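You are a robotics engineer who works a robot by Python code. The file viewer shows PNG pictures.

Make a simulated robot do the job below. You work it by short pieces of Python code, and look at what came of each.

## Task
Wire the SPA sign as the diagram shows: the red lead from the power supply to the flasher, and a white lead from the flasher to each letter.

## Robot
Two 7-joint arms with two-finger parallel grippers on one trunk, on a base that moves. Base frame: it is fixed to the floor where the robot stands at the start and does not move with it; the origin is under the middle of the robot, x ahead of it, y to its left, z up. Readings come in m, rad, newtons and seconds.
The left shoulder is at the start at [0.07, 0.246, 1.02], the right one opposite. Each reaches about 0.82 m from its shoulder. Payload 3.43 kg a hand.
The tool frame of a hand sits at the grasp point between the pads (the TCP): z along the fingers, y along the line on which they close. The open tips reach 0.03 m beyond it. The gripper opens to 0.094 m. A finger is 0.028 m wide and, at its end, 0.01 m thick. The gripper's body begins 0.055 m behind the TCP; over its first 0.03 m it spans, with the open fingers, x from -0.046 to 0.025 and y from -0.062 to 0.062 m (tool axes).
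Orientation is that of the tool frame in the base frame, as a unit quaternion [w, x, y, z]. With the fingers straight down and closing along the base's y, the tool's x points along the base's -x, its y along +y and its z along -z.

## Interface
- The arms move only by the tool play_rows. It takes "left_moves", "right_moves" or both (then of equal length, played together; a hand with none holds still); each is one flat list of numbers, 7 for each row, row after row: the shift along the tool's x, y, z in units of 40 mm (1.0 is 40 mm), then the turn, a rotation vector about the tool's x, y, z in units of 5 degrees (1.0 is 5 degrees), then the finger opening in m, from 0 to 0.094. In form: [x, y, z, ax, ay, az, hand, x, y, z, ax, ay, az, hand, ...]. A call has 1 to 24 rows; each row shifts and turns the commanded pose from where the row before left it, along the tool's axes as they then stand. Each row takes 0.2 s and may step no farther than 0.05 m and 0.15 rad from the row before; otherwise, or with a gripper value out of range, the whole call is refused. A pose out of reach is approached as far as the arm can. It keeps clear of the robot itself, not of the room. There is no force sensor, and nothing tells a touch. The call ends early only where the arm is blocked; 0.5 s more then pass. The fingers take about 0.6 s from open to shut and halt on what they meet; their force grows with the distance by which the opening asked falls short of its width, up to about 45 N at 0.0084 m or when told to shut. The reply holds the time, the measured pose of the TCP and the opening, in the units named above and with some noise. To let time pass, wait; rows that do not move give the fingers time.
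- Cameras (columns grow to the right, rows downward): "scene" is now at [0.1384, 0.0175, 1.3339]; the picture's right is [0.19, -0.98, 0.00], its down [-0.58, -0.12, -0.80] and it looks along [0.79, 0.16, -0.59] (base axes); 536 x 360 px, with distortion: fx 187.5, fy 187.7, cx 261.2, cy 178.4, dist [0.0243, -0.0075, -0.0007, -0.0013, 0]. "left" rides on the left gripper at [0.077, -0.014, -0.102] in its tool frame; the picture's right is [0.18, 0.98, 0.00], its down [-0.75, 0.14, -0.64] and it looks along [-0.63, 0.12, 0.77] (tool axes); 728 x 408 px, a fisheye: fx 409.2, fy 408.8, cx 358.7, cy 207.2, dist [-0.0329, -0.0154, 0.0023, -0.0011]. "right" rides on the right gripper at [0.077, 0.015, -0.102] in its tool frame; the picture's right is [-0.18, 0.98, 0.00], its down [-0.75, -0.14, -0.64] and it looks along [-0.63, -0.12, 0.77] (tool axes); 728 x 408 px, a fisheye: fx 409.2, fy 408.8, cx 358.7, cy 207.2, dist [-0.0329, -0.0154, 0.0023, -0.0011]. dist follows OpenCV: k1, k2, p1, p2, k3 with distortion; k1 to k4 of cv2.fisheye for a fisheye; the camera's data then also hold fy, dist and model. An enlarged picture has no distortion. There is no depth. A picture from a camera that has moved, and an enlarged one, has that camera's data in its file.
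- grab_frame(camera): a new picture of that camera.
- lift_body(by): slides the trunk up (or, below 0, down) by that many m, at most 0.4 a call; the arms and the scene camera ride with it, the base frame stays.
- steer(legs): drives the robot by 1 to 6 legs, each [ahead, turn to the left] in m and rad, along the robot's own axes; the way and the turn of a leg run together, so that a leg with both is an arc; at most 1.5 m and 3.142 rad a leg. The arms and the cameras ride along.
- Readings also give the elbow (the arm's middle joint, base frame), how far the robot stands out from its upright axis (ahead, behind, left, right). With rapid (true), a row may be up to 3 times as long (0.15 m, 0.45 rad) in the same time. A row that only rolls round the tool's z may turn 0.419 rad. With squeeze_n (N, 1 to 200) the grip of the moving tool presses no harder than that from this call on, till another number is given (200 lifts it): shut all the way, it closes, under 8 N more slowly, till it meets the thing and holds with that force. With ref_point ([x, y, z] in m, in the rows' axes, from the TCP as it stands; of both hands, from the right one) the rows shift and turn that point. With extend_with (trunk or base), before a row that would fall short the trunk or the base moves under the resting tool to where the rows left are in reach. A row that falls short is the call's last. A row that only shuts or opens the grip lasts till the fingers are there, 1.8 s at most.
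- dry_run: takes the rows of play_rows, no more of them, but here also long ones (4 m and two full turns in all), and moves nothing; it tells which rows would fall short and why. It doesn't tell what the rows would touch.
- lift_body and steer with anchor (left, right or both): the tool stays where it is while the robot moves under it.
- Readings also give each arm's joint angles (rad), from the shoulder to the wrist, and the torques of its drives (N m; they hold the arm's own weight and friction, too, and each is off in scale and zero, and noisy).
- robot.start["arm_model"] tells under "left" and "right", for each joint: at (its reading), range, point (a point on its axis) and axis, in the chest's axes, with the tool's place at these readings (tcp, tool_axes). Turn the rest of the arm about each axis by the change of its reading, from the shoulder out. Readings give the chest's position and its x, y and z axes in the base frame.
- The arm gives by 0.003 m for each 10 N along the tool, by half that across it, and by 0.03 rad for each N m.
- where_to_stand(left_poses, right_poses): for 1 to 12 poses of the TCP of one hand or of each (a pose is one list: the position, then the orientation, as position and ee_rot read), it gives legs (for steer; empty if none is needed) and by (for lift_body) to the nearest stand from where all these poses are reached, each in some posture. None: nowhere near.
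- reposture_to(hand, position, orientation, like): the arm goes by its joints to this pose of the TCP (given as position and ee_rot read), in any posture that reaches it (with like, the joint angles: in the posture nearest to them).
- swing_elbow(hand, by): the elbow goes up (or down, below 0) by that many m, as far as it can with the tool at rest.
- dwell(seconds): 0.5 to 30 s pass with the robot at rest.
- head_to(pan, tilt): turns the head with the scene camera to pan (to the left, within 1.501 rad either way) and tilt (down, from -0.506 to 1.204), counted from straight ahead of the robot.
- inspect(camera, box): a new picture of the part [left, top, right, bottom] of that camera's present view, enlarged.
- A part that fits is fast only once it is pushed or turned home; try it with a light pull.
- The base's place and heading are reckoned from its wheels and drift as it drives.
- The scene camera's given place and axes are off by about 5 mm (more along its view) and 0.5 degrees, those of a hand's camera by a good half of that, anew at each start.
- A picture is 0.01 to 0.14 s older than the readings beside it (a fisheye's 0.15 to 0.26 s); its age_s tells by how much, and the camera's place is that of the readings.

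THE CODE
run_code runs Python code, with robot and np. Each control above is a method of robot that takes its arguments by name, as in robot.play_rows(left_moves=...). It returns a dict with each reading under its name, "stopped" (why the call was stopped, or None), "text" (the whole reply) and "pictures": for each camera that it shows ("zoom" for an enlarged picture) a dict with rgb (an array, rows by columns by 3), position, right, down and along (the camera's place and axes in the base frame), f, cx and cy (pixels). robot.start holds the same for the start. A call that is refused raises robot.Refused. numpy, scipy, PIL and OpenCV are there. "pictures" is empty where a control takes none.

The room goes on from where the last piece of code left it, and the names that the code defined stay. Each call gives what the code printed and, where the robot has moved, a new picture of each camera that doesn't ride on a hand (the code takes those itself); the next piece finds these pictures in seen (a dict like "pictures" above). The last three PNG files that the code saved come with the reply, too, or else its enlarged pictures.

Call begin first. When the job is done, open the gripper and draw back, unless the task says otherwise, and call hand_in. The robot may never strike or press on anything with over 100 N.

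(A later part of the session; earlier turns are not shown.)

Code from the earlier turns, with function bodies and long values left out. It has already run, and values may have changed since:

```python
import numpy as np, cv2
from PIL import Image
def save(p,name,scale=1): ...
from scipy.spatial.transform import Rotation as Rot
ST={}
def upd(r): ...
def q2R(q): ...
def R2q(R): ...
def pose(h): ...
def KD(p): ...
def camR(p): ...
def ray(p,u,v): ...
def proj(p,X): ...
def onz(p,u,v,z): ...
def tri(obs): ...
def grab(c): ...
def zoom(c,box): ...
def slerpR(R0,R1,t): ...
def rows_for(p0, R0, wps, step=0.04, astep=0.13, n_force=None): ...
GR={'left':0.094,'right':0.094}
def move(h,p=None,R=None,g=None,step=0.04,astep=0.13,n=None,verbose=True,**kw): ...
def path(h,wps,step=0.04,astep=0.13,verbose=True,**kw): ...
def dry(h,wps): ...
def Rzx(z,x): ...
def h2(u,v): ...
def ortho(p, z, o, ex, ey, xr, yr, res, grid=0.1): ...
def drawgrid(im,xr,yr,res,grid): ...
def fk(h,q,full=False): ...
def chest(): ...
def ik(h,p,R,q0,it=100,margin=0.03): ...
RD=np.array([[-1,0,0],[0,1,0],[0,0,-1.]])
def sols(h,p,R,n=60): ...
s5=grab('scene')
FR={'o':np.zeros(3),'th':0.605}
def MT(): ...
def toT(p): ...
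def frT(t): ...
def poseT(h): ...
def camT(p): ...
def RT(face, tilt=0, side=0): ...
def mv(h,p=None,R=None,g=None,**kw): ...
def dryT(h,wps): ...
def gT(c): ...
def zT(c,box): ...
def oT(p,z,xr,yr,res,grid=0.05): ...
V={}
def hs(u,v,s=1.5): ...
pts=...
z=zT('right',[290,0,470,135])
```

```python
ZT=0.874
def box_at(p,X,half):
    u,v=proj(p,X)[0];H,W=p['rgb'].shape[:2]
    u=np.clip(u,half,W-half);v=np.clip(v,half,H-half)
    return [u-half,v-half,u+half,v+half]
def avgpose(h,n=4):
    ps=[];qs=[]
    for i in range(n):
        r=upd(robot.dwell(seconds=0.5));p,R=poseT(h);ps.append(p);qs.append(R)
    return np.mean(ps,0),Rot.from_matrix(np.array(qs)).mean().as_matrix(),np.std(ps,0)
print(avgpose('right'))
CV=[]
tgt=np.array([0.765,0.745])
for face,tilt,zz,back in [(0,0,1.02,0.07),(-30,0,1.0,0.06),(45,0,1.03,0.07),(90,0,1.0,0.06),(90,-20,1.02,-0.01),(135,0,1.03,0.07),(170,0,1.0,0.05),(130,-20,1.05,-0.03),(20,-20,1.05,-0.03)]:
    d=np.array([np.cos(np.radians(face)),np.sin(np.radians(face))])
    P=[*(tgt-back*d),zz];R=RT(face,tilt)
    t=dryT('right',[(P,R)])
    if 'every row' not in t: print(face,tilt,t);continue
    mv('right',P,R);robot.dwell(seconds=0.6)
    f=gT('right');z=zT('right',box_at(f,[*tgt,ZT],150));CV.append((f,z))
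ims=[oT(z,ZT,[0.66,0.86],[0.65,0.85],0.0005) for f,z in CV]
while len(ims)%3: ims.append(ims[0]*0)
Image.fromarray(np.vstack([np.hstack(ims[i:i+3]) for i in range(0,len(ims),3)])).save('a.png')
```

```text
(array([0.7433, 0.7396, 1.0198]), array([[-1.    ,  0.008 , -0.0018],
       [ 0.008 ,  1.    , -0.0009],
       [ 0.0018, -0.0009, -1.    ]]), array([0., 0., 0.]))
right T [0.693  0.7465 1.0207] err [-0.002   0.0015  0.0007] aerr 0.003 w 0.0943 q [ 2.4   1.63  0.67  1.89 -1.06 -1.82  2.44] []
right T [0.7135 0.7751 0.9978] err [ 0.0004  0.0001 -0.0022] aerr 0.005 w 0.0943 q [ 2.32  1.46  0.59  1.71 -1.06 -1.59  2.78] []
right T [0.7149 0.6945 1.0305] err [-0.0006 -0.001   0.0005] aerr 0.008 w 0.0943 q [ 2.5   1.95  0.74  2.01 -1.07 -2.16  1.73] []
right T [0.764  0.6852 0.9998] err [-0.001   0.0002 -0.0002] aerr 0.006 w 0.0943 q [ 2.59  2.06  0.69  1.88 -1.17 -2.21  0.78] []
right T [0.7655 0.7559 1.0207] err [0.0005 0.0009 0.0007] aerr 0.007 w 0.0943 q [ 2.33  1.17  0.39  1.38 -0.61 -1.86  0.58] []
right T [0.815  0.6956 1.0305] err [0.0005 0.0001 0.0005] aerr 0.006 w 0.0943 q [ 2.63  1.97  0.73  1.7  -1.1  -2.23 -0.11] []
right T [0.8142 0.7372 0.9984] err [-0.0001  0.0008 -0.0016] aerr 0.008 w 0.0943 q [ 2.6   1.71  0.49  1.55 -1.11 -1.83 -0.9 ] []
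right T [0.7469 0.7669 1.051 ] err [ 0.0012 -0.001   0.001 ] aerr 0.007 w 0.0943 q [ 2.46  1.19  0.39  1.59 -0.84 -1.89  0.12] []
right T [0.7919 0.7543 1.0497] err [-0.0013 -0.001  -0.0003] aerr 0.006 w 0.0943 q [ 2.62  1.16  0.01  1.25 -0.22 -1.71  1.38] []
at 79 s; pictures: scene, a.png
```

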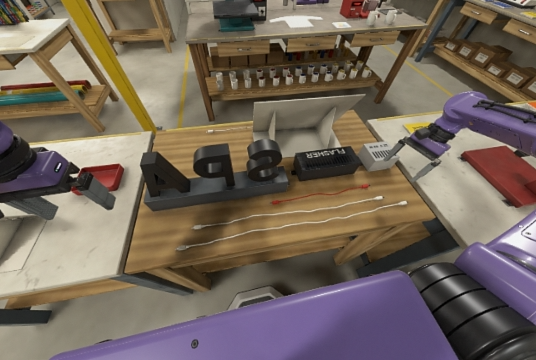

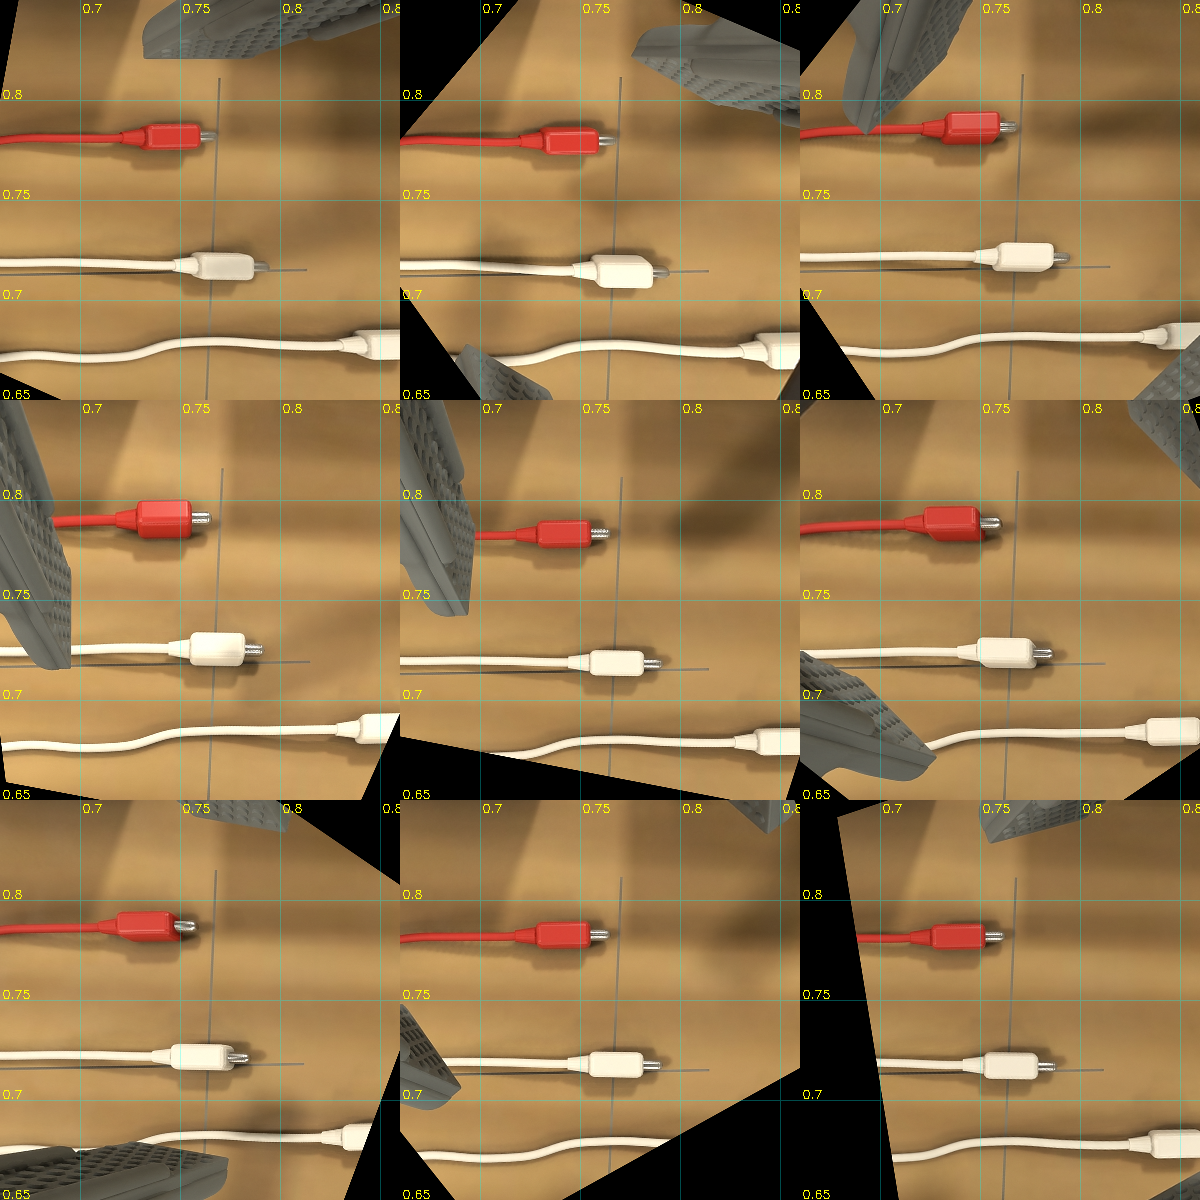

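```python
from scipy.optimize import least_squares
def patch(p,c,z,half,res): 
    return ortho(p,z,[0,0],[1,0],[0,1],[c[0]-half,c[0]+half-res/2],[c[1]-half+res/2,c[1]+half],res,0)
def hp(im):
    g=cv2.cvtColor(im,cv2.COLOR_RGB2GRAY).astype(np.float32);return cv2.GaussianBlur(g,(0,0),1)-cv2.GaussianBlur(g,(0,0),8)
def match(pref,p,c,z,th=0.006,sh=0.006,res=0.0001):
    T=hp(patch(pref,c,z,th,res));I=hp(patch(p,c,z,th+sh,res))
    m=cv2.matchTemplate(I,T,cv2.TM_CCOEFF_NORMED);_,mx,_,(u,v)=cv2.minMaxLoc(m)
    X=np.array([c[0]-sh+u*res,c[1]+sh-v*res,z]);return X,mx
feats=[(0.7695,0.811),(0.813,0.715)]
obs=[];
for j,c in enumerate(feats):
    for i,(f,z) in enumerate(CV):
        X,mx=match(CV[0][1],z,c,ZT);print(j,i,X,round(mx,2));obs.append((j,i,proj(z,X)[0]))
# red body centroid
def adj(p,x):
    q=dict(p);C=camR(p);C2=C@Rot.from_rotvec(x[3:6]).as_matrix()
    q['position']=p['position']+C@x[:3];q['right'],q['down'],q['along']=C2.T;return q
def adjz(z,f,x):
    C=camR(f);D=C@Rot.from_rotvec(x[3:6]).as_matrix()@np.linalg.inv(C)
    q=dict(z);q['position']=z['position']+C@x[:3]
    for k in('right','down','along'): q[k]=D@z[k]
    return q
def res(x):
    out=[]
    for j,i,uv in obs:
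        q=adjz(CV[i][1],CV[i][0],x);o,d=ray(q,*uv);X=x[6+3*j:9+3*j];e=(X-o)-d*((X-o)@d);out+=list(e/0.0004)
    return np.r_[out,x[:3]/0.003,x[3:6]/0.005,(x[8]-x[11])/0.0002]
x0=np.r_[np.zeros(6),*feats[0],ZT,*feats[1],ZT]
s=least_squares(res,x0,x_scale=0.001);print(s.x,np.sqrt(np.mean(s.fun[:-7]**2))*0.4,'mm');print(np.sqrt(np.diag(np.linalg.inv(s.jac.T@s.jac))))
print((s.fun[:-7].reshape(-1,3)*0.4).round(2))
print(CV[0][1]['right'],CV[0][0]['right'],CV[0][1]['along'],CV[0][0]['along'],CV[0][1]['f'],CV[0][1]['cx'],CV[0][1]['cy'])
```

```text
0 0 [0.7695 0.811  0.874 ] 1.0
0 1 [0.7702 0.8114 0.874 ] 0.96
0 2 [0.7712 0.8128 0.874 ] 0.97
0 3 [0.771  0.8158 0.874 ] 0.96
0 4 [0.7706 0.8114 0.874 ] 0.95
0 5 [0.7687 0.8144 0.874 ] 0.95
0 6 [0.7677 0.8149 0.874 ] 0.96
0 7 [0.7704 0.8114 0.874 ] 0.94
0 8 [0.7678 0.8112 0.874 ] 0.95
1 0 [0.813 0.715 0.874] 1.0
1 1 [0.8139 0.7144 0.874 ] 0.97
1 2 [0.8146 0.7166 0.874 ] 0.96
1 3 [0.8146 0.7191 0.874 ] 0.94
1 4 [0.814  0.7154 0.874 ] 0.95
1 5 [0.8122 0.7182 0.874 ] 0.92
1 6 [0.8116 0.718  0.874 ] 0.95
1 7 [0.8142 0.7149 0.874 ] 0.95
1 8 [0.8114 0.715  0.874 ] 0.96
[ 0.001   0.      0.0019 -0.0042  0.0019 -0.0053  0.7685  0.811   0.8799
  0.8115  0.7175  0.8799] 0.35520340070233564 mm
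[0.0009 0.0011 0.0024 0.003  0.0035 0.0035 0.0003 0.0005 0.0009 0.0004
 0.0003 0.0009]
[[ 0.89  0.41  0.64]
 [-0.15 -0.48 -0.04]
 [-0.3   0.13 -0.06]
 [-0.61 -0.61 -0.61]
 [-0.43  0.27  0.07]
 [ 0.22  0.12  0.01]
 [-0.   -0.29 -0.14]
 [ 0.57  0.5   0.16]
 [-0.19 -0.04 -0.02]
 [ 0.73  0.23  0.55]
 [-0.27 -0.14 -0.12]
 [-0.13 -0.02 -0.09]
 [-0.33 -0.71 -0.44]
 [-0.11 -0.19 -0.03]
 [ 0.22  0.26  0.05]
 [-0.2  -0.07  0.07]
 [ 0.36  0.78  0.04]
 [-0.26 -0.14 -0.03]]
[ 0.1818  0.9833 -0.0002] [ 0.1818  0.9833 -0.0002] [ 0.6304 -0.1167 -0.7674] [ 0.6304 -0.1167 -0.7674] 839.5 313.8 515.2
at 79 s; pictures: none, as the robot has not moved
```

```python
ZT=0.880
CAL={'right':s.x[:6].copy(),'left':np.zeros(6),'scene':np.zeros(6)}
def gT(c): 
    p=adj(camT(grab(c)),CAL[c]);p['cam']=c
    if c!='scene': p['tool']=poseT(c)
    return p
def zT(c,box):
    p=adj(camT(zoom(c,box)),CAL[c]);p['cam']=c
    if c!='scene': p['tool']=poseT(c)
    return p
wp=[([0.65,0.75,1.25],RT(90,-10)),([0.58,0.93,1.25],RT(90,-10))]
print(dryT('right',wp))
print(dryT('right',[wp[0],([0.58,0.95,1.25],RT(180,0))]))
print(dryT('right',[wp[0],([0.58,0.95,1.25],RT(180,0)),([0.58,0.96,1.25],RT(270,0))]))
```

```text
every row is in reach
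every row is in reach
every row is in reach
at 79 s; pictures: scene
```

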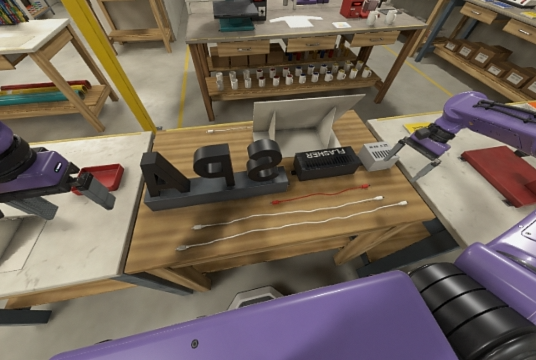

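```python
mv('right',[0.70,0.75,1.25],RT(90,0))
mv('right',[0.58,0.92,1.25],RT(90,-10));robot.dwell(seconds=0.5);V['c']=gT('right')
mv('right',[0.70,0.96,1.25],RT(180,0));robot.dwell(seconds=0.5);V['d']=gT('right')
mv('right',[0.60,0.97,1.25],RT(270,-10));robot.dwell(seconds=0.5);V['e']=gT('right')
save(V['c'],'a.png',1.5);save(V['d'],'b.png',1.5);save(V['e'],'c.png',1.5)
```

```text
right T [0.7015 0.7514 1.2502] err [0.0015 0.0014 0.0002] aerr 0.004 w 0.0943 q [ 2.96  0.17 -0.54  1.67  0.36 -1.46 -0.12] []
right T [0.5782 0.9179 1.2503] err [-0.0018 -0.0021  0.0003] aerr 0.006 w 0.0943 q [ 2.33  0.1  -0.24  0.82  0.78 -2.08  0.47] []
right T [0.6829 0.9522 1.2494] err [-0.0171 -0.0078 -0.0006] aerr 0.249 w 0.0943 q [ 1.98  0.35 -0.04  0.15  0.7  -2.29 -0.84] ['right hand out of reach, approached as far as the arm can: row 12 (row 12: the arm is stretched; short by 0.01 m and 0.122 rad)']
right T [0.5998 0.9704 1.2497] err [-0.0002  0.0004 -0.0003] aerr 0.007 w 0.0943 q [ 2.4   0.37  0.2   0.92  0.06 -1.58 -2.74] []
at 93 s; pictures: scene, a.png, b.png, c.png
```

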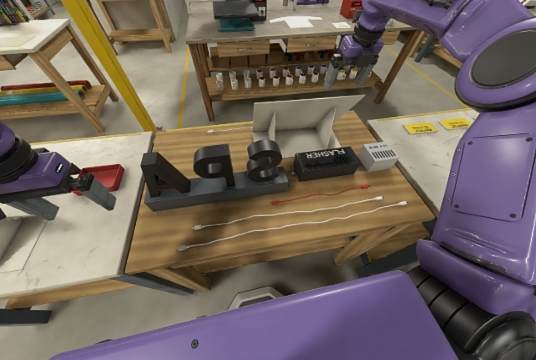

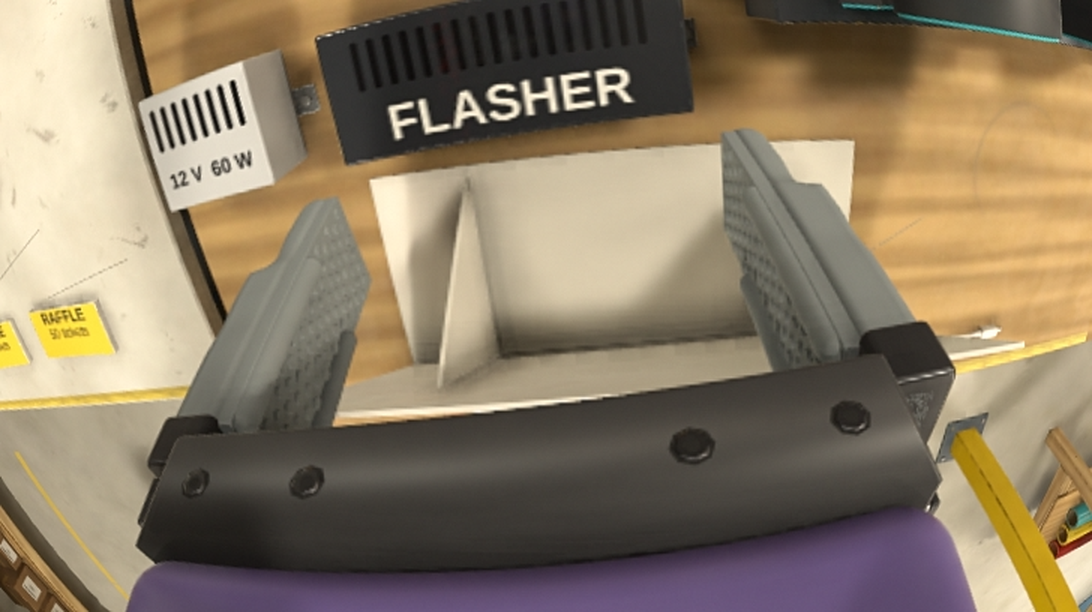

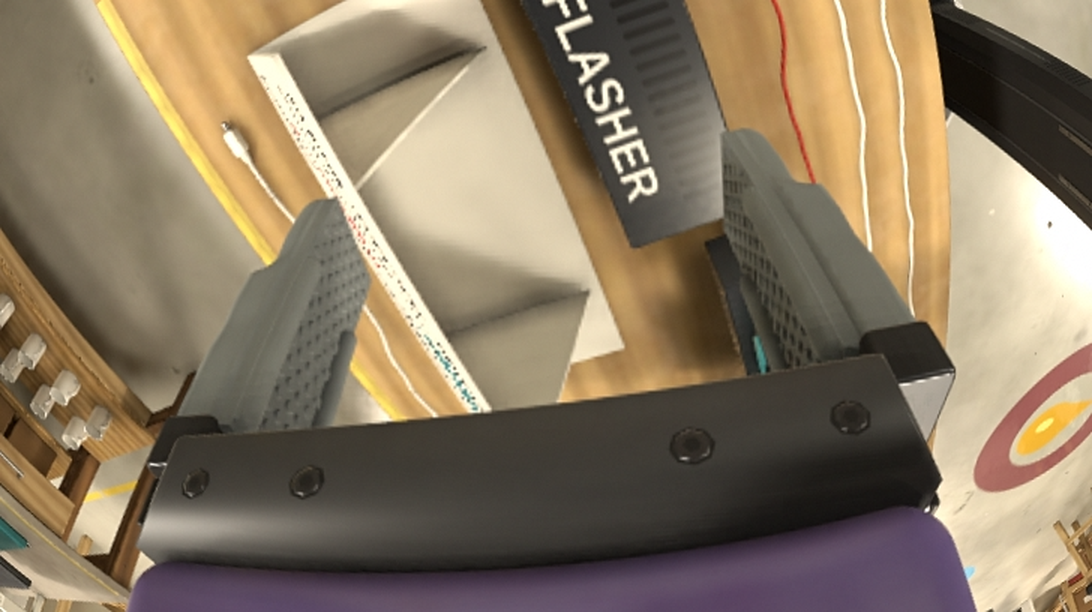

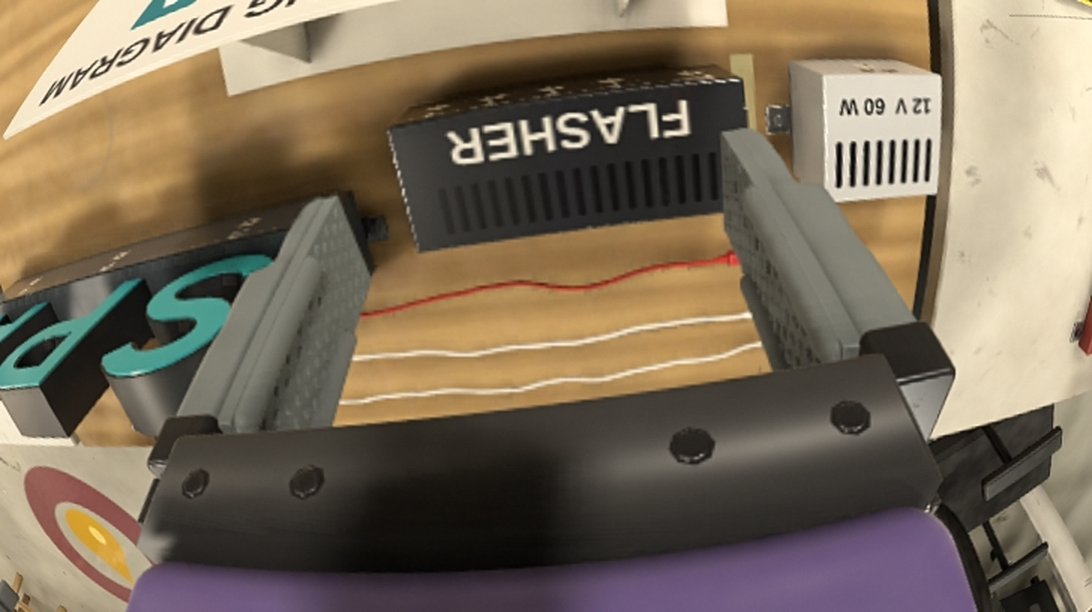

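```python
S5=camT(s5)
print('TL',*tri([(V['e'],*hs(5,137)),(V['c'],*hs(1023,345)),(S5,*h2(508,205))]))
print('TR',*tri([(V['d'],*hs(276,54)),(S5,*h2(730,189))]))
print('base NL',onz(V['c'],*hs(854,141),ZT+0.003),onz(V['e'],*hs(228,96),ZT+0.003),onz(V['d'],*hs(623,349),ZT+0.003))
print('base NR',onz(V['c'],*hs(370,180),ZT+0.003),onz(V['e'],*hs(727,26),ZT+0.003))
print('base FR',onz(V['d'],*hs(248,55),ZT+0.003))
print('lead3 R',onz(V['d'],*hs(225,123),ZT+0.007),'L',onz(V['c'],*hs(1001,328),ZT+0.007))
print('flasher top front L',*tri([(V['e'],*hs(389,128)),(V['c'],*hs(693,110)),(V['d'],*hs(633,247))]))
print('flasher top front R',*tri([(V['e'],*hs(743,80)),(V['c'],*hs(345,164))]))
print('psu top front R',*tri([(V['e'],*hs(939,73)),(V['c'],*hs(171,210))]))
print('psu top front L',*tri([(V['e'],*hs(827,74)),(V['c'],*hs(274,183))]))
print('psu top back R',*tri([(V['e'],*hs(938,194)),(V['c'],*hs(139,102))]))
for P,R in [([0.53,1.07,1.235],RT(270,-30)),([0.53,1.06,1.235],RT(270,-30)),([0.53,1.05,1.235],RT(270,-25))]:
    print(dryT('right',[(P,R)]))
```

```text
TL [0.3283 1.0507 1.1457] [0.0013, 0.003, 0.0039]
TR [0.7452 1.0278 1.1443] [0.0022, 0.0022]
base NL [0.3273 1.0097 0.883 ] [0.3225 1.0079 0.883 ] [0.3244 1.0138 0.883 ]
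base NR [0.7435 0.9857 0.883 ] [0.7416 0.9833 0.883 ]
base FR [0.7547 1.1792 0.883 ]
lead3 R [0.7156 1.2332 0.887 ] L [0.1049 1.2376 0.887 ]
flasher top front L [0.4853 0.9555 0.9535] [0.0016, 0.0006, 0.0018]
flasher top front R [0.7305 0.9511 0.9562] [0.0008, 0.0008]
psu top front R [0.9015 0.9511 0.9503] [0.0014, 0.0014]
psu top front L [0.7943 0.9522 0.954 ] [0.0007, 0.0007]
psu top back R [0.8972 0.8529 0.9561] [0.0011, 0.0011]
every row is in reach
every row is in reach
every row is in reach
at 93 s; pictures: scene
```

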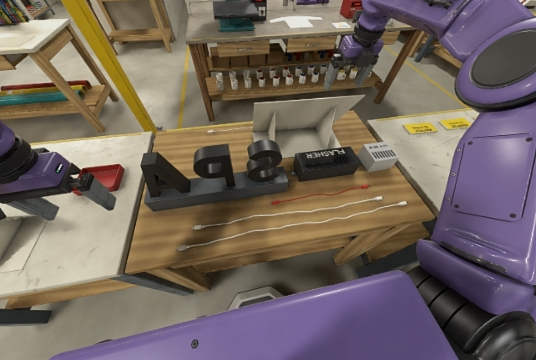

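```python
mv('right',[0.53,1.07,1.235],RT(270,-30));robot.dwell(seconds=0.5);V['f']=gT('right')
save(V['f'],'a.png',1.5)
def plane_img(p,O,U,W,res):
    nu=int(np.linalg.norm(U)/res);nw=int(np.linalg.norm(W)/res)
    a,b=np.meshgrid(np.linspace(0,1,nu),np.linspace(0,1,nw))
    P=np.array(O)+a[...,None]*np.array(U)+b[...,None]*np.array(W)
    uv=proj(p,P.reshape(-1,3)).reshape(nw,nu,2).astype(np.float32)
    return cv2.remap(p['rgb'],uv[...,0],uv[...,1],cv2.INTER_CUBIC)
TRb=np.array([0.745,1.030,1.145]);TLb=np.array([0.328,1.053,1.145]);BRb=np.array([0.755,1.182,0.883])
z=zT('right',[150,0,560,300]);save(z,'b.png',1.3)
Image.fromarray(plane_img(z,TRb,TLb-TRb,BRb-TRb,0.0004)).save('c.png')
```

```text
right T [0.5283 1.069  1.2364] err [-0.0017 -0.001   0.0014] aerr 0.005 w 0.0943 q [ 2.23  0.24  0.26  0.78 -0.06 -1.13 -2.8 ] []
at 95 s; pictures: scene, a.png, b.png, c.png
```

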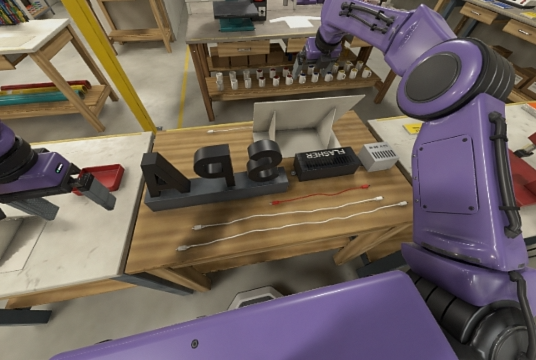

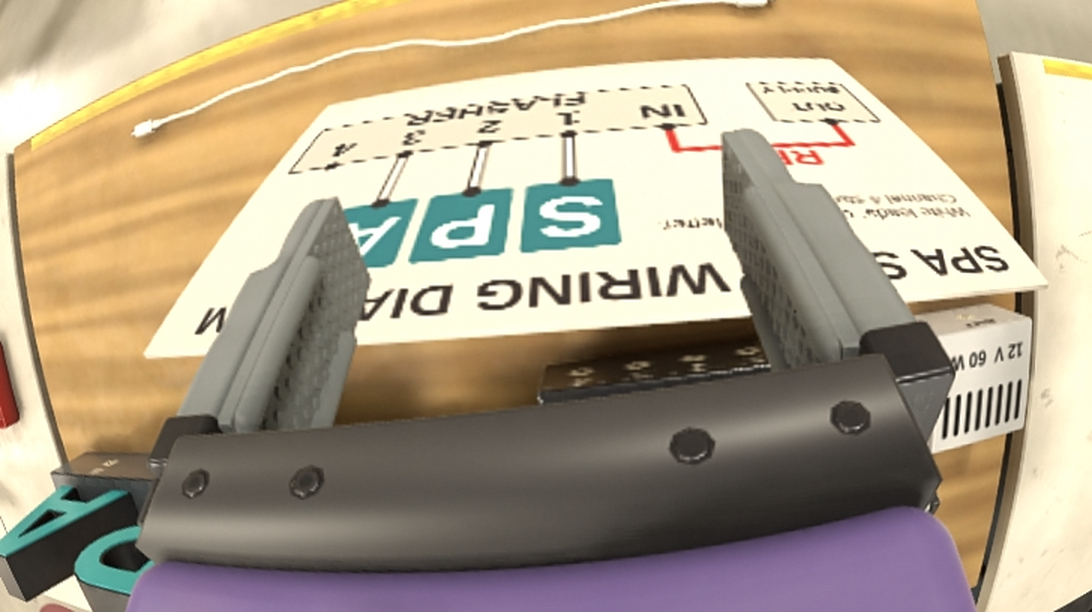

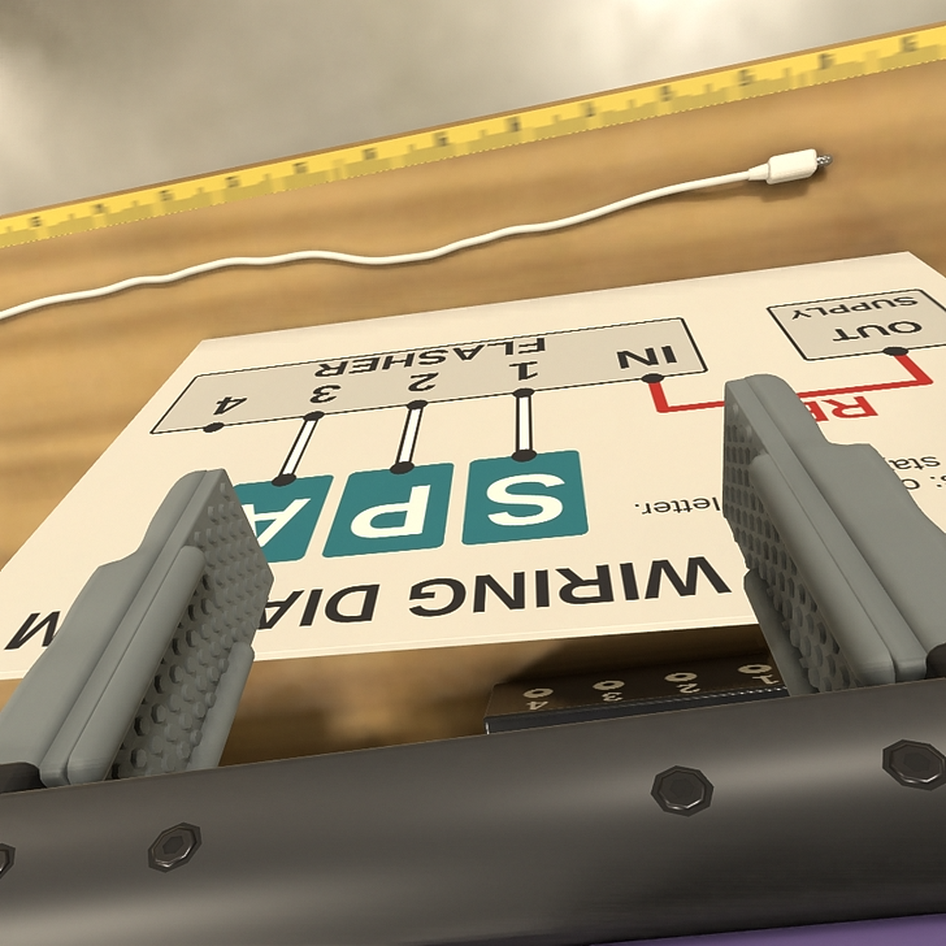

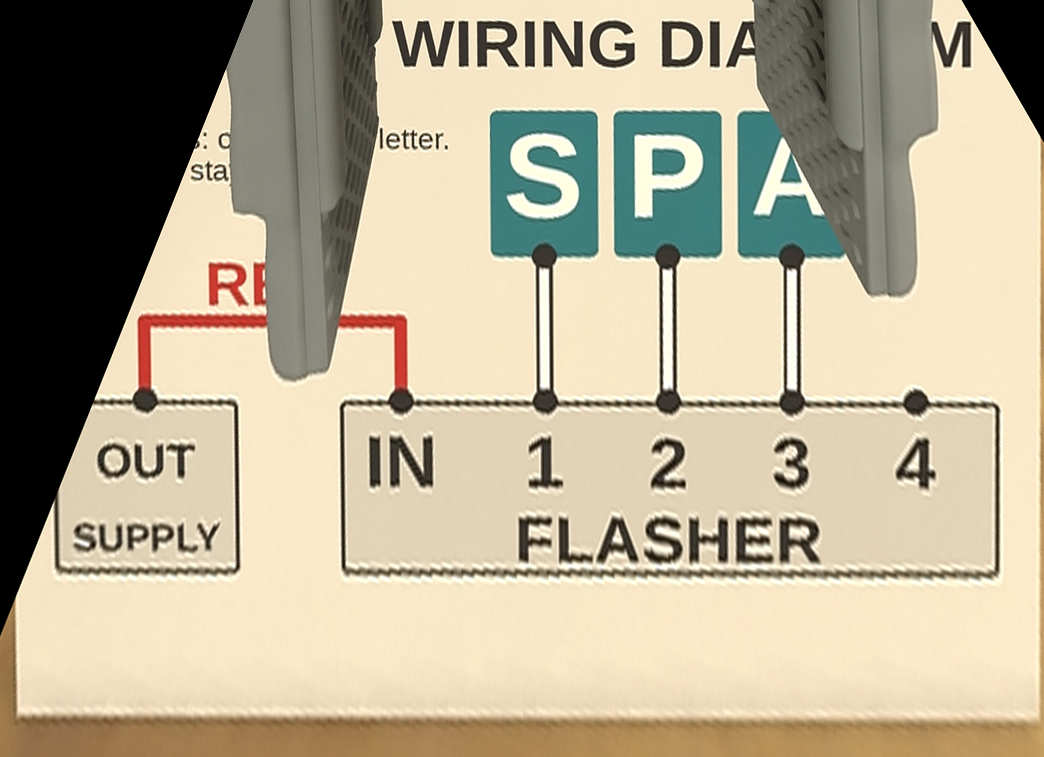

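```python
print('TL',*tri([(V['e'],*hs(5,137)),(V['c'],*hs(1023,345)),(V['f'],*hs(145,356))]))
print('TR',*tri([(V['d'],*hs(276,54)),(V['f'],*hs(1046,287))]))
print('BR',onz(V['f'],*hs(833,60),ZT+0.003),'BL',onz(V['f'],*hs(328,105),ZT+0.003))
print('lead3',onz(V['f'],*hs(772,1),ZT+0.007),onz(V['f'],*hs(131,133),ZT+0.007))
yaw=-3.3
for face,side in [(180+yaw,-30),(yaw,30)]:
    R=RT(face,0,side);print(R[:,2])
    print(dryT('right',[([0.53,0.98,1.28],RT(200,0)),([0.53,0.98,1.28],RT(face,0)),(np.array([0.536,1.04,1.145])-0.06*R[:,2],R),(np.array([0.536,1.04,1.145])+0.01*R[:,2],R)]))
```

```text
TL [0.3283 1.05   1.1443] [0.0008, 0.0019, 0.0013]
TR [0.7461 1.0263 1.1422] [0.0005, 0.0005]
BR [0.7564 1.1765 0.883 ] BL [0.3331 1.2015 0.883 ]
lead3 [0.7111 1.2292 0.887 ] [0.1003 1.2402 0.887 ]
[ 0.0288  0.4992 -0.866 ]
every row is in reach
[ 0.0288  0.4992 -0.866 ]
right hand would fall short: row 10, 11, 12, 13, 14 (row 10: joint 7 at its end (1 is at the shoulder); short by 0.001 m and 0.105 rad; another posture of the arm reaches the last pose; with extend_with the robot looks for a place from which the rows are in reach)
at 95 s; pictures: scene
```

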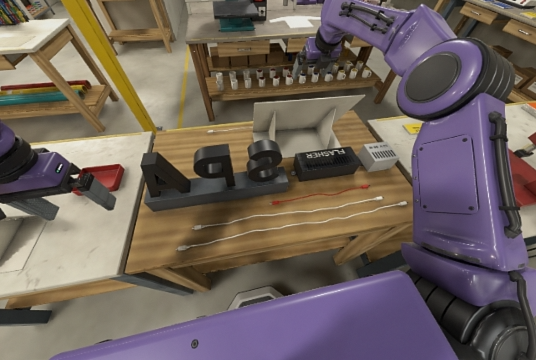

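```python
BOARD0={'TL':np.array([0.3283,1.050,1.1443]),'TR':np.array([0.7461,1.0263,1.1422]),'NL':np.array([0.325,1.010,0.883]),'NR':np.array([0.7425,0.9845,0.883]),'BR':np.array([0.7564,1.1775,0.883]),'BL':np.array([0.334,1.2015,0.883])}
Rb=RT(180+yaw,0,-30);E=np.array([0.537,1.036,1.142])
mv('right',[0.53,0.98,1.28],RT(200,0))
mv('right',E-0.06*Rb[:,2],Rb,g=0.05);robot.dwell(seconds=0.5)
V['g']=gT('right')
def mark(p,pts,name,scale=1.5,lines=False):
    im=cv2.resize(p['rgb'],None,fx=scale,fy=scale,interpolation=cv2.INTER_CUBIC)
    for uv in proj(p,np.array(pts)):
        u,v=(uv+0.5)*scale-0.5
        if abs(u)<1e4 and abs(v)<1e4: cv2.circle(im,(int(round(u)),int(round(v))),4,(0,255,0),1)
    Image.fromarray(im).save(name)
mark(V['g'],[BOARD0['TL']+(BOARD0['TR']-BOARD0['TL'])*t for t in np.linspace(0,0.6,20)],'a.png')
```

```text
right T [0.5321 0.9806 1.2806] err [0.0021 0.0006 0.0006] aerr 0.007 w 0.0943 q [ 2.04  0.15  0.31  0.22  0.49 -2.31 -1.14] []
right T [0.5365 1.0059 1.1932] err [ 0.0013 -0.0002 -0.0008] aerr 0.004 w 0.0504 q [ 2.49  0.11 -0.06  1.32  0.16 -0.75 -1.41] []
at 100 s; pictures: scene, a.png
```

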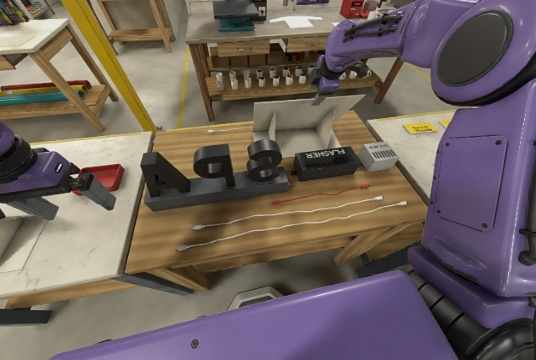

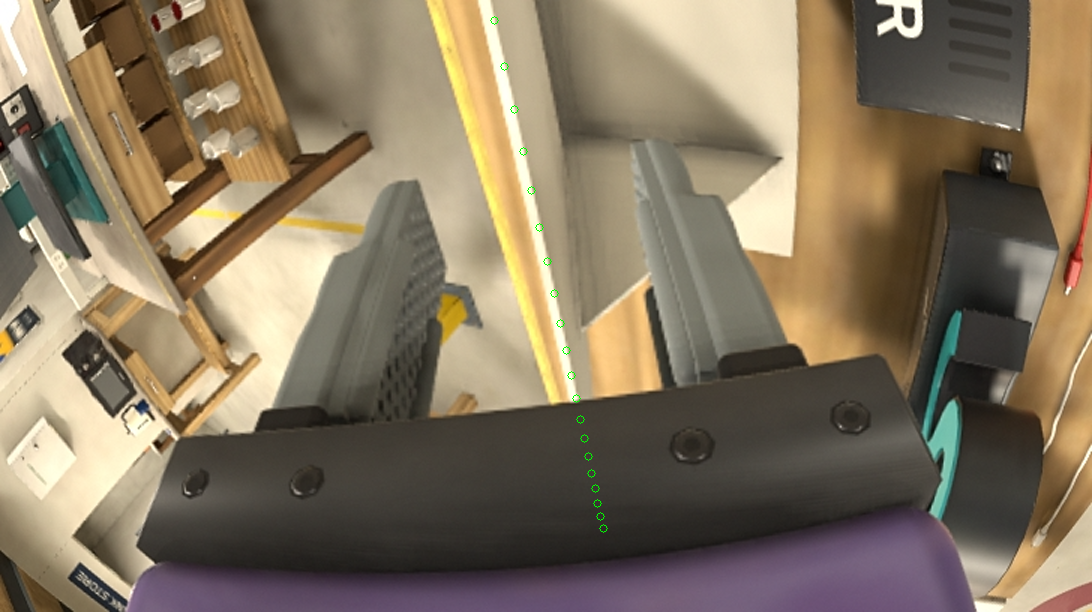

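```python
E=np.array([0.537,1.039,1.1435])
mv('right',E+0.005*Rb[:,2],Rb,g=0.05,step=0.02)
z0=zT('scene',[240,85,380,178])
mv('right',g=0.0,squeeze_n=200);print(ST['right_joint torques'])
mv('right',poseT('right')[0]+[0,0,0.006],n=3);robot.dwell(seconds=0.5);print(ST['right_joint torques'])
z1=zT('scene',[240,85,380,178])
Image.fromarray(np.vstack([z0['rgb'],z1['rgb']])).resize((1072,1424)).save('a.png')
V['h']=gT('right');save(V['h'],'b.png',1.5)
```

```text
right T [0.5361 1.0428 1.139 ] err [-0.0011  0.0013 -0.0002] aerr 0.006 w 0.0504 q [ 2.29  0.12 -0.04  1.14  0.15 -0.72 -1.42] []
right T [0.5364 1.0408 1.1396] err None aerr None w 0.007 q [ 2.29  0.12 -0.04  1.15  0.15 -0.72 -1.42] []
[27.37, -2.24, 0.52, -7.42, 0.18, 0.52, -0.15]
right T [0.536  1.0426 1.1436] err [-0.0003  0.0018 -0.002 ] aerr None w 0.007 q [ 2.29  0.12 -0.04  1.14  0.16 -0.74 -1.41] []
[30.0, -2.83, 0.6, -8.25, 0.06, 0.72, -0.17]
at 104 s; pictures: scene, a.png, b.png
```

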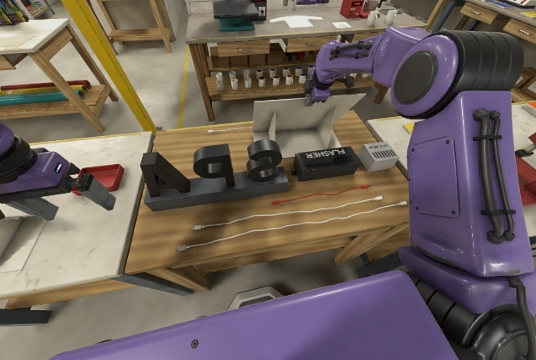

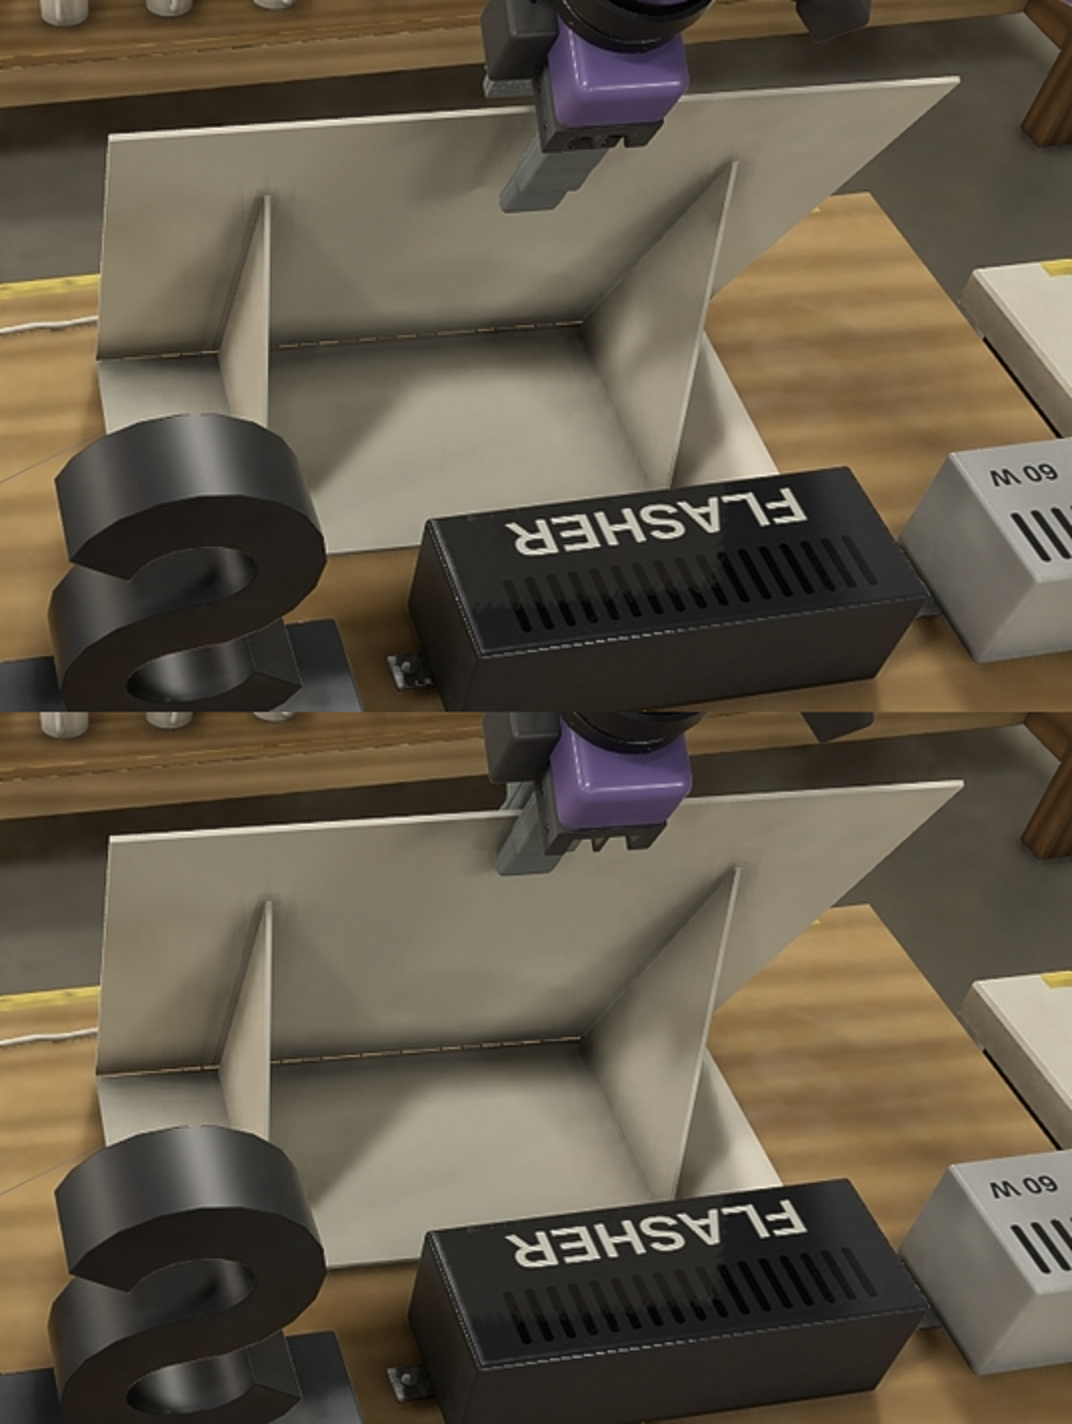

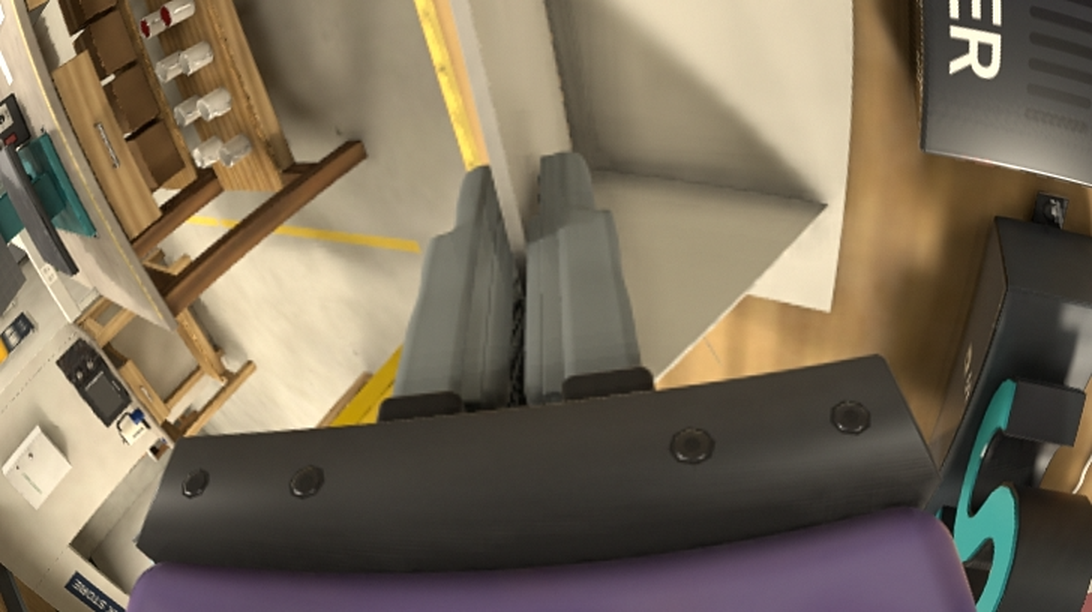

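```python
mv('right',poseT('right')[0]+[0,0.004,0.015],Rb,n=5);robot.dwell(seconds=1.0);print(ST['right_joint torques'])
z2=zT('scene',[240,85,380,178])
Image.fromarray(np.vstack([z0['rgb'],z2['rgb']])).resize((1072,1424)).save('a.png')
V['i']=gT('right');save(V['i'],'b.png',1.5)
```

```text
right T [0.5356 1.0463 1.1592] err [-0.0005 -0.0003  0.0006] aerr 0.005 w 0.007 q [ 2.3   0.12 -0.04  1.11  0.16 -0.77 -1.4 ] []
[28.84, -1.9, 0.84, -8.66, 0.12, 0.81, -0.17]
at 106 s; pictures: scene, a.png, b.png
```

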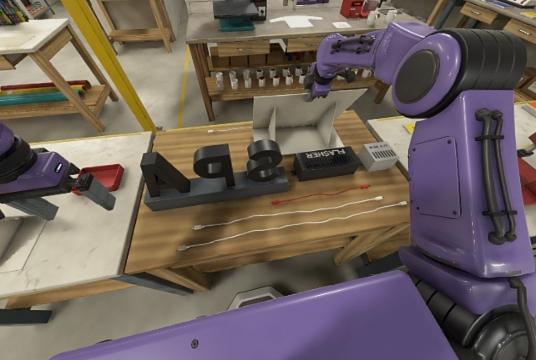

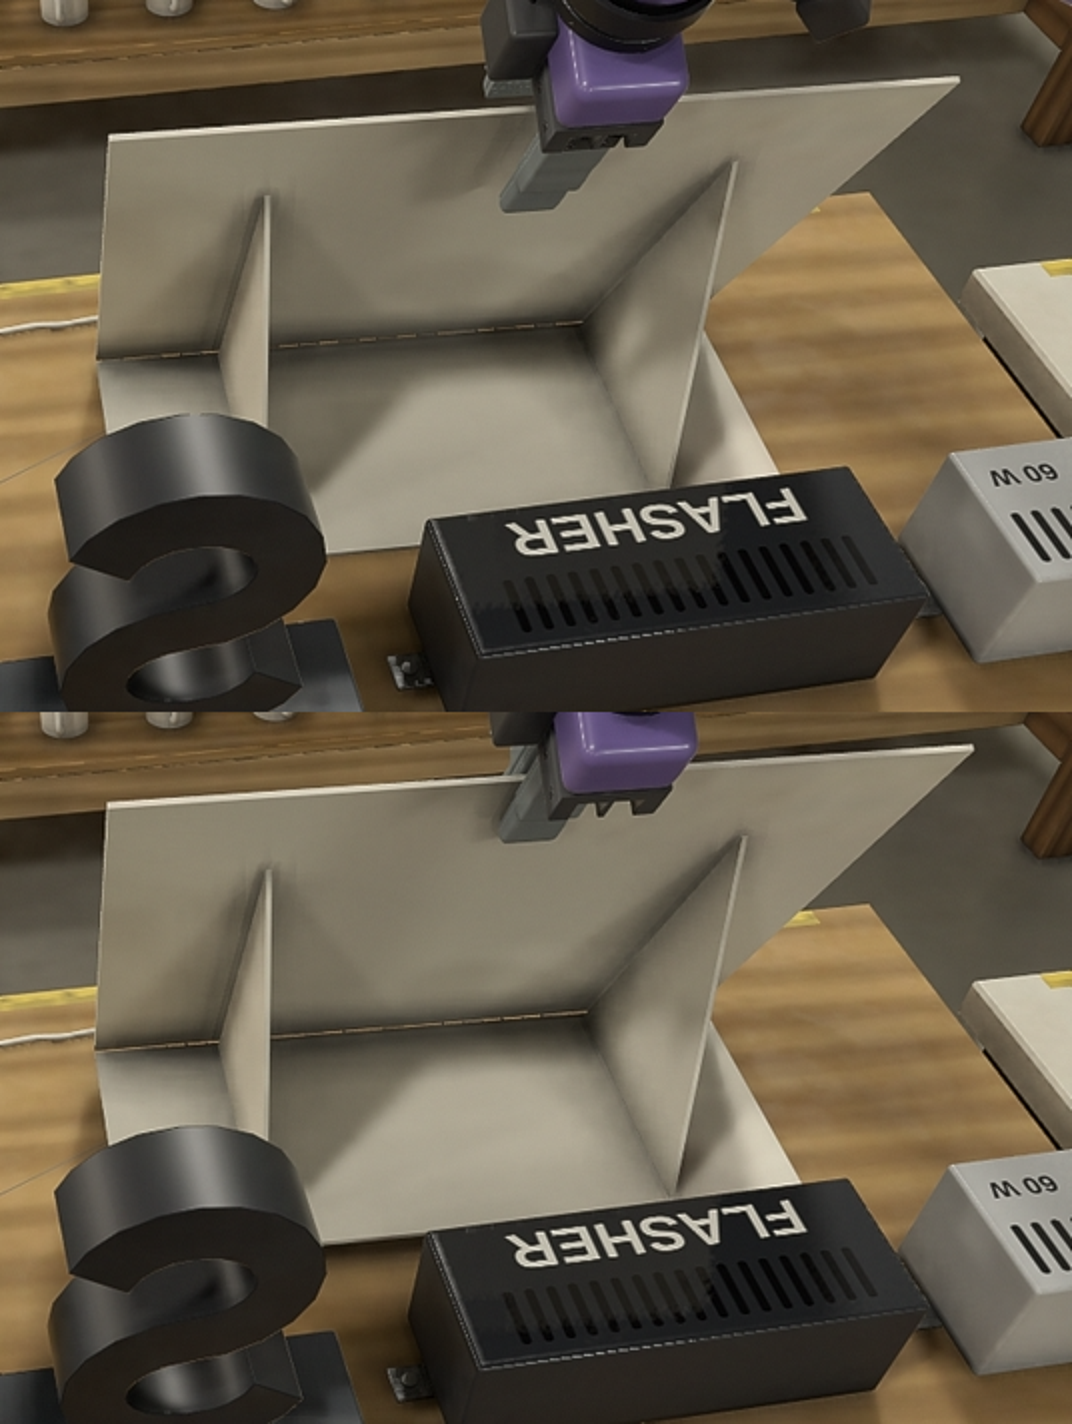

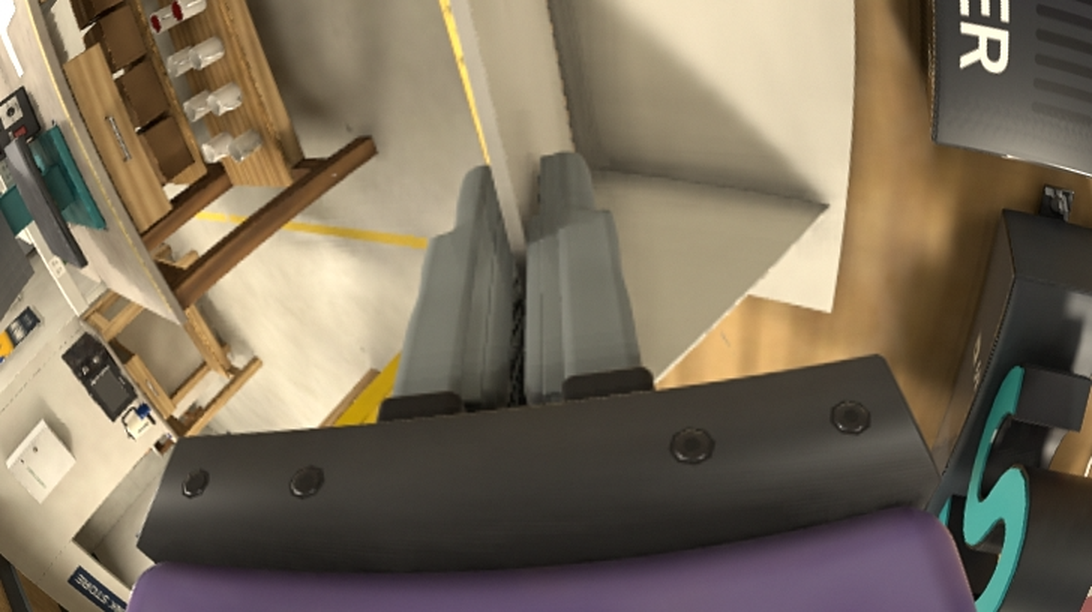

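```python
mv('right',[0.5364,1.0425,1.1385],Rb,n=8);robot.dwell(seconds=0.5)
mv('right',g=0.04)
mv('right',E-0.08*Rb[:,2],Rb,step=0.02)
z2=zT('scene',[240,85,380,178])
Image.fromarray(np.vstack([z0['rgb'],z2['rgb']])).save('a.png')
mv('right',[0.62,0.82,1.22],RT(150,0))
print(dryT('right',[([0.66,0.78,1.1],RT(60,0)),([0.70,0.78,1.0],RT(0,0)),([0.74,0.782,0.912],RT(0,0))]))
```

```text
right T [0.5359 1.0408 1.1392] err [-0.0005 -0.0017  0.0007] aerr 0.011 w 0.007 q [ 2.29  0.13 -0.04  1.16  0.14 -0.7  -1.43] []
right T [0.5359 1.041  1.1389] err None aerr None w 0.0403 q [ 2.29  0.13 -0.04  1.16  0.14 -0.7  -1.43] []
right T [0.5343 0.9984 1.2119] err [-0.0004 -0.0006 -0.0009] aerr 0.004 w 0.0403 q [ 2.54  0.12 -0.05  1.34  0.14 -0.79 -1.38] []
right T [0.6208 0.8203 1.2216] err [0.0008 0.0003 0.0016] aerr 0.007 w 0.0403 q [ 2.81  0.15 -0.3   1.6   0.35 -1.39 -0.96] []
every row is in reach
at 112 s; pictures: scene, a.png
```

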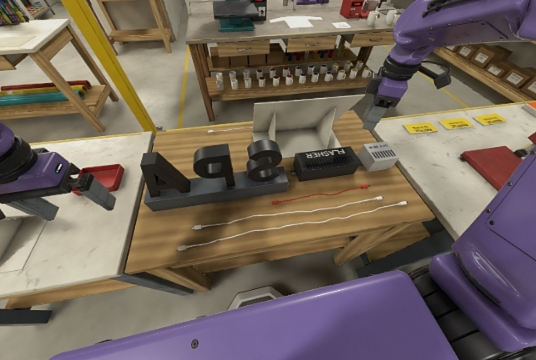

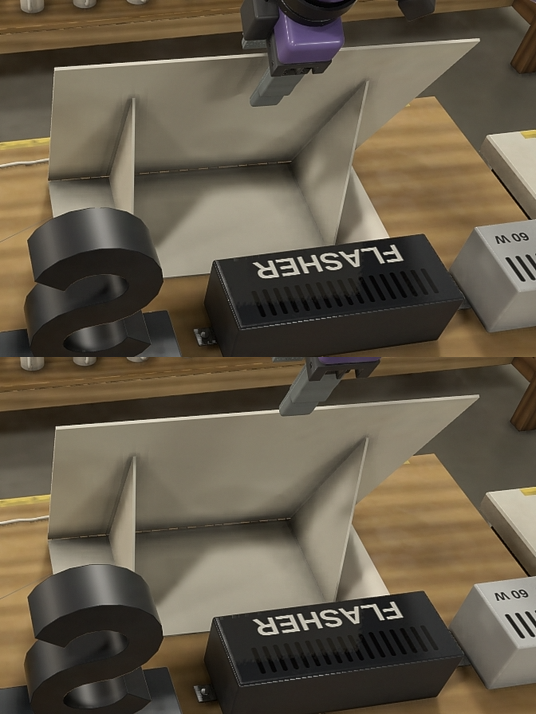

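```python
mv('right',[0.66,0.78,1.1],RT(60,0))
mv('right',[0.72,0.783,0.97],RT(0,0),g=0.04);robot.dwell(seconds=0.5)
f=gT('right');z=zT('right',box_at(f,[0.75,0.783,0.887],130))
save(f,'a.png',1.5)
Image.fromarray(oT(z,0.8865,[0.69,0.80],[0.75,0.82],0.0001,0.01)).save('b.png')
zz=adj(CV[4][1],CAL['right'])
Image.fromarray(oT(zz,0.8865,[0.69,0.89],[0.66,0.82],0.0002,0.01)).save('c.png')
```

```text
right T [0.6607 0.7813 1.0984] err [ 0.0007  0.0013 -0.0016] aerr 0.002 w 0.0403 q [ 2.56 -0.03 -0.59  1.82  0.71 -1.04  0.03] []
right T [0.7195 0.7812 0.9699] err [-0.0005 -0.0018 -0.0001] aerr 0.008 w 0.0403 q [ 2.16  0.1  -0.66  1.65  0.98 -0.88  0.74] []
at 118 s; pictures: scene, a.png, b.png, c.png
```

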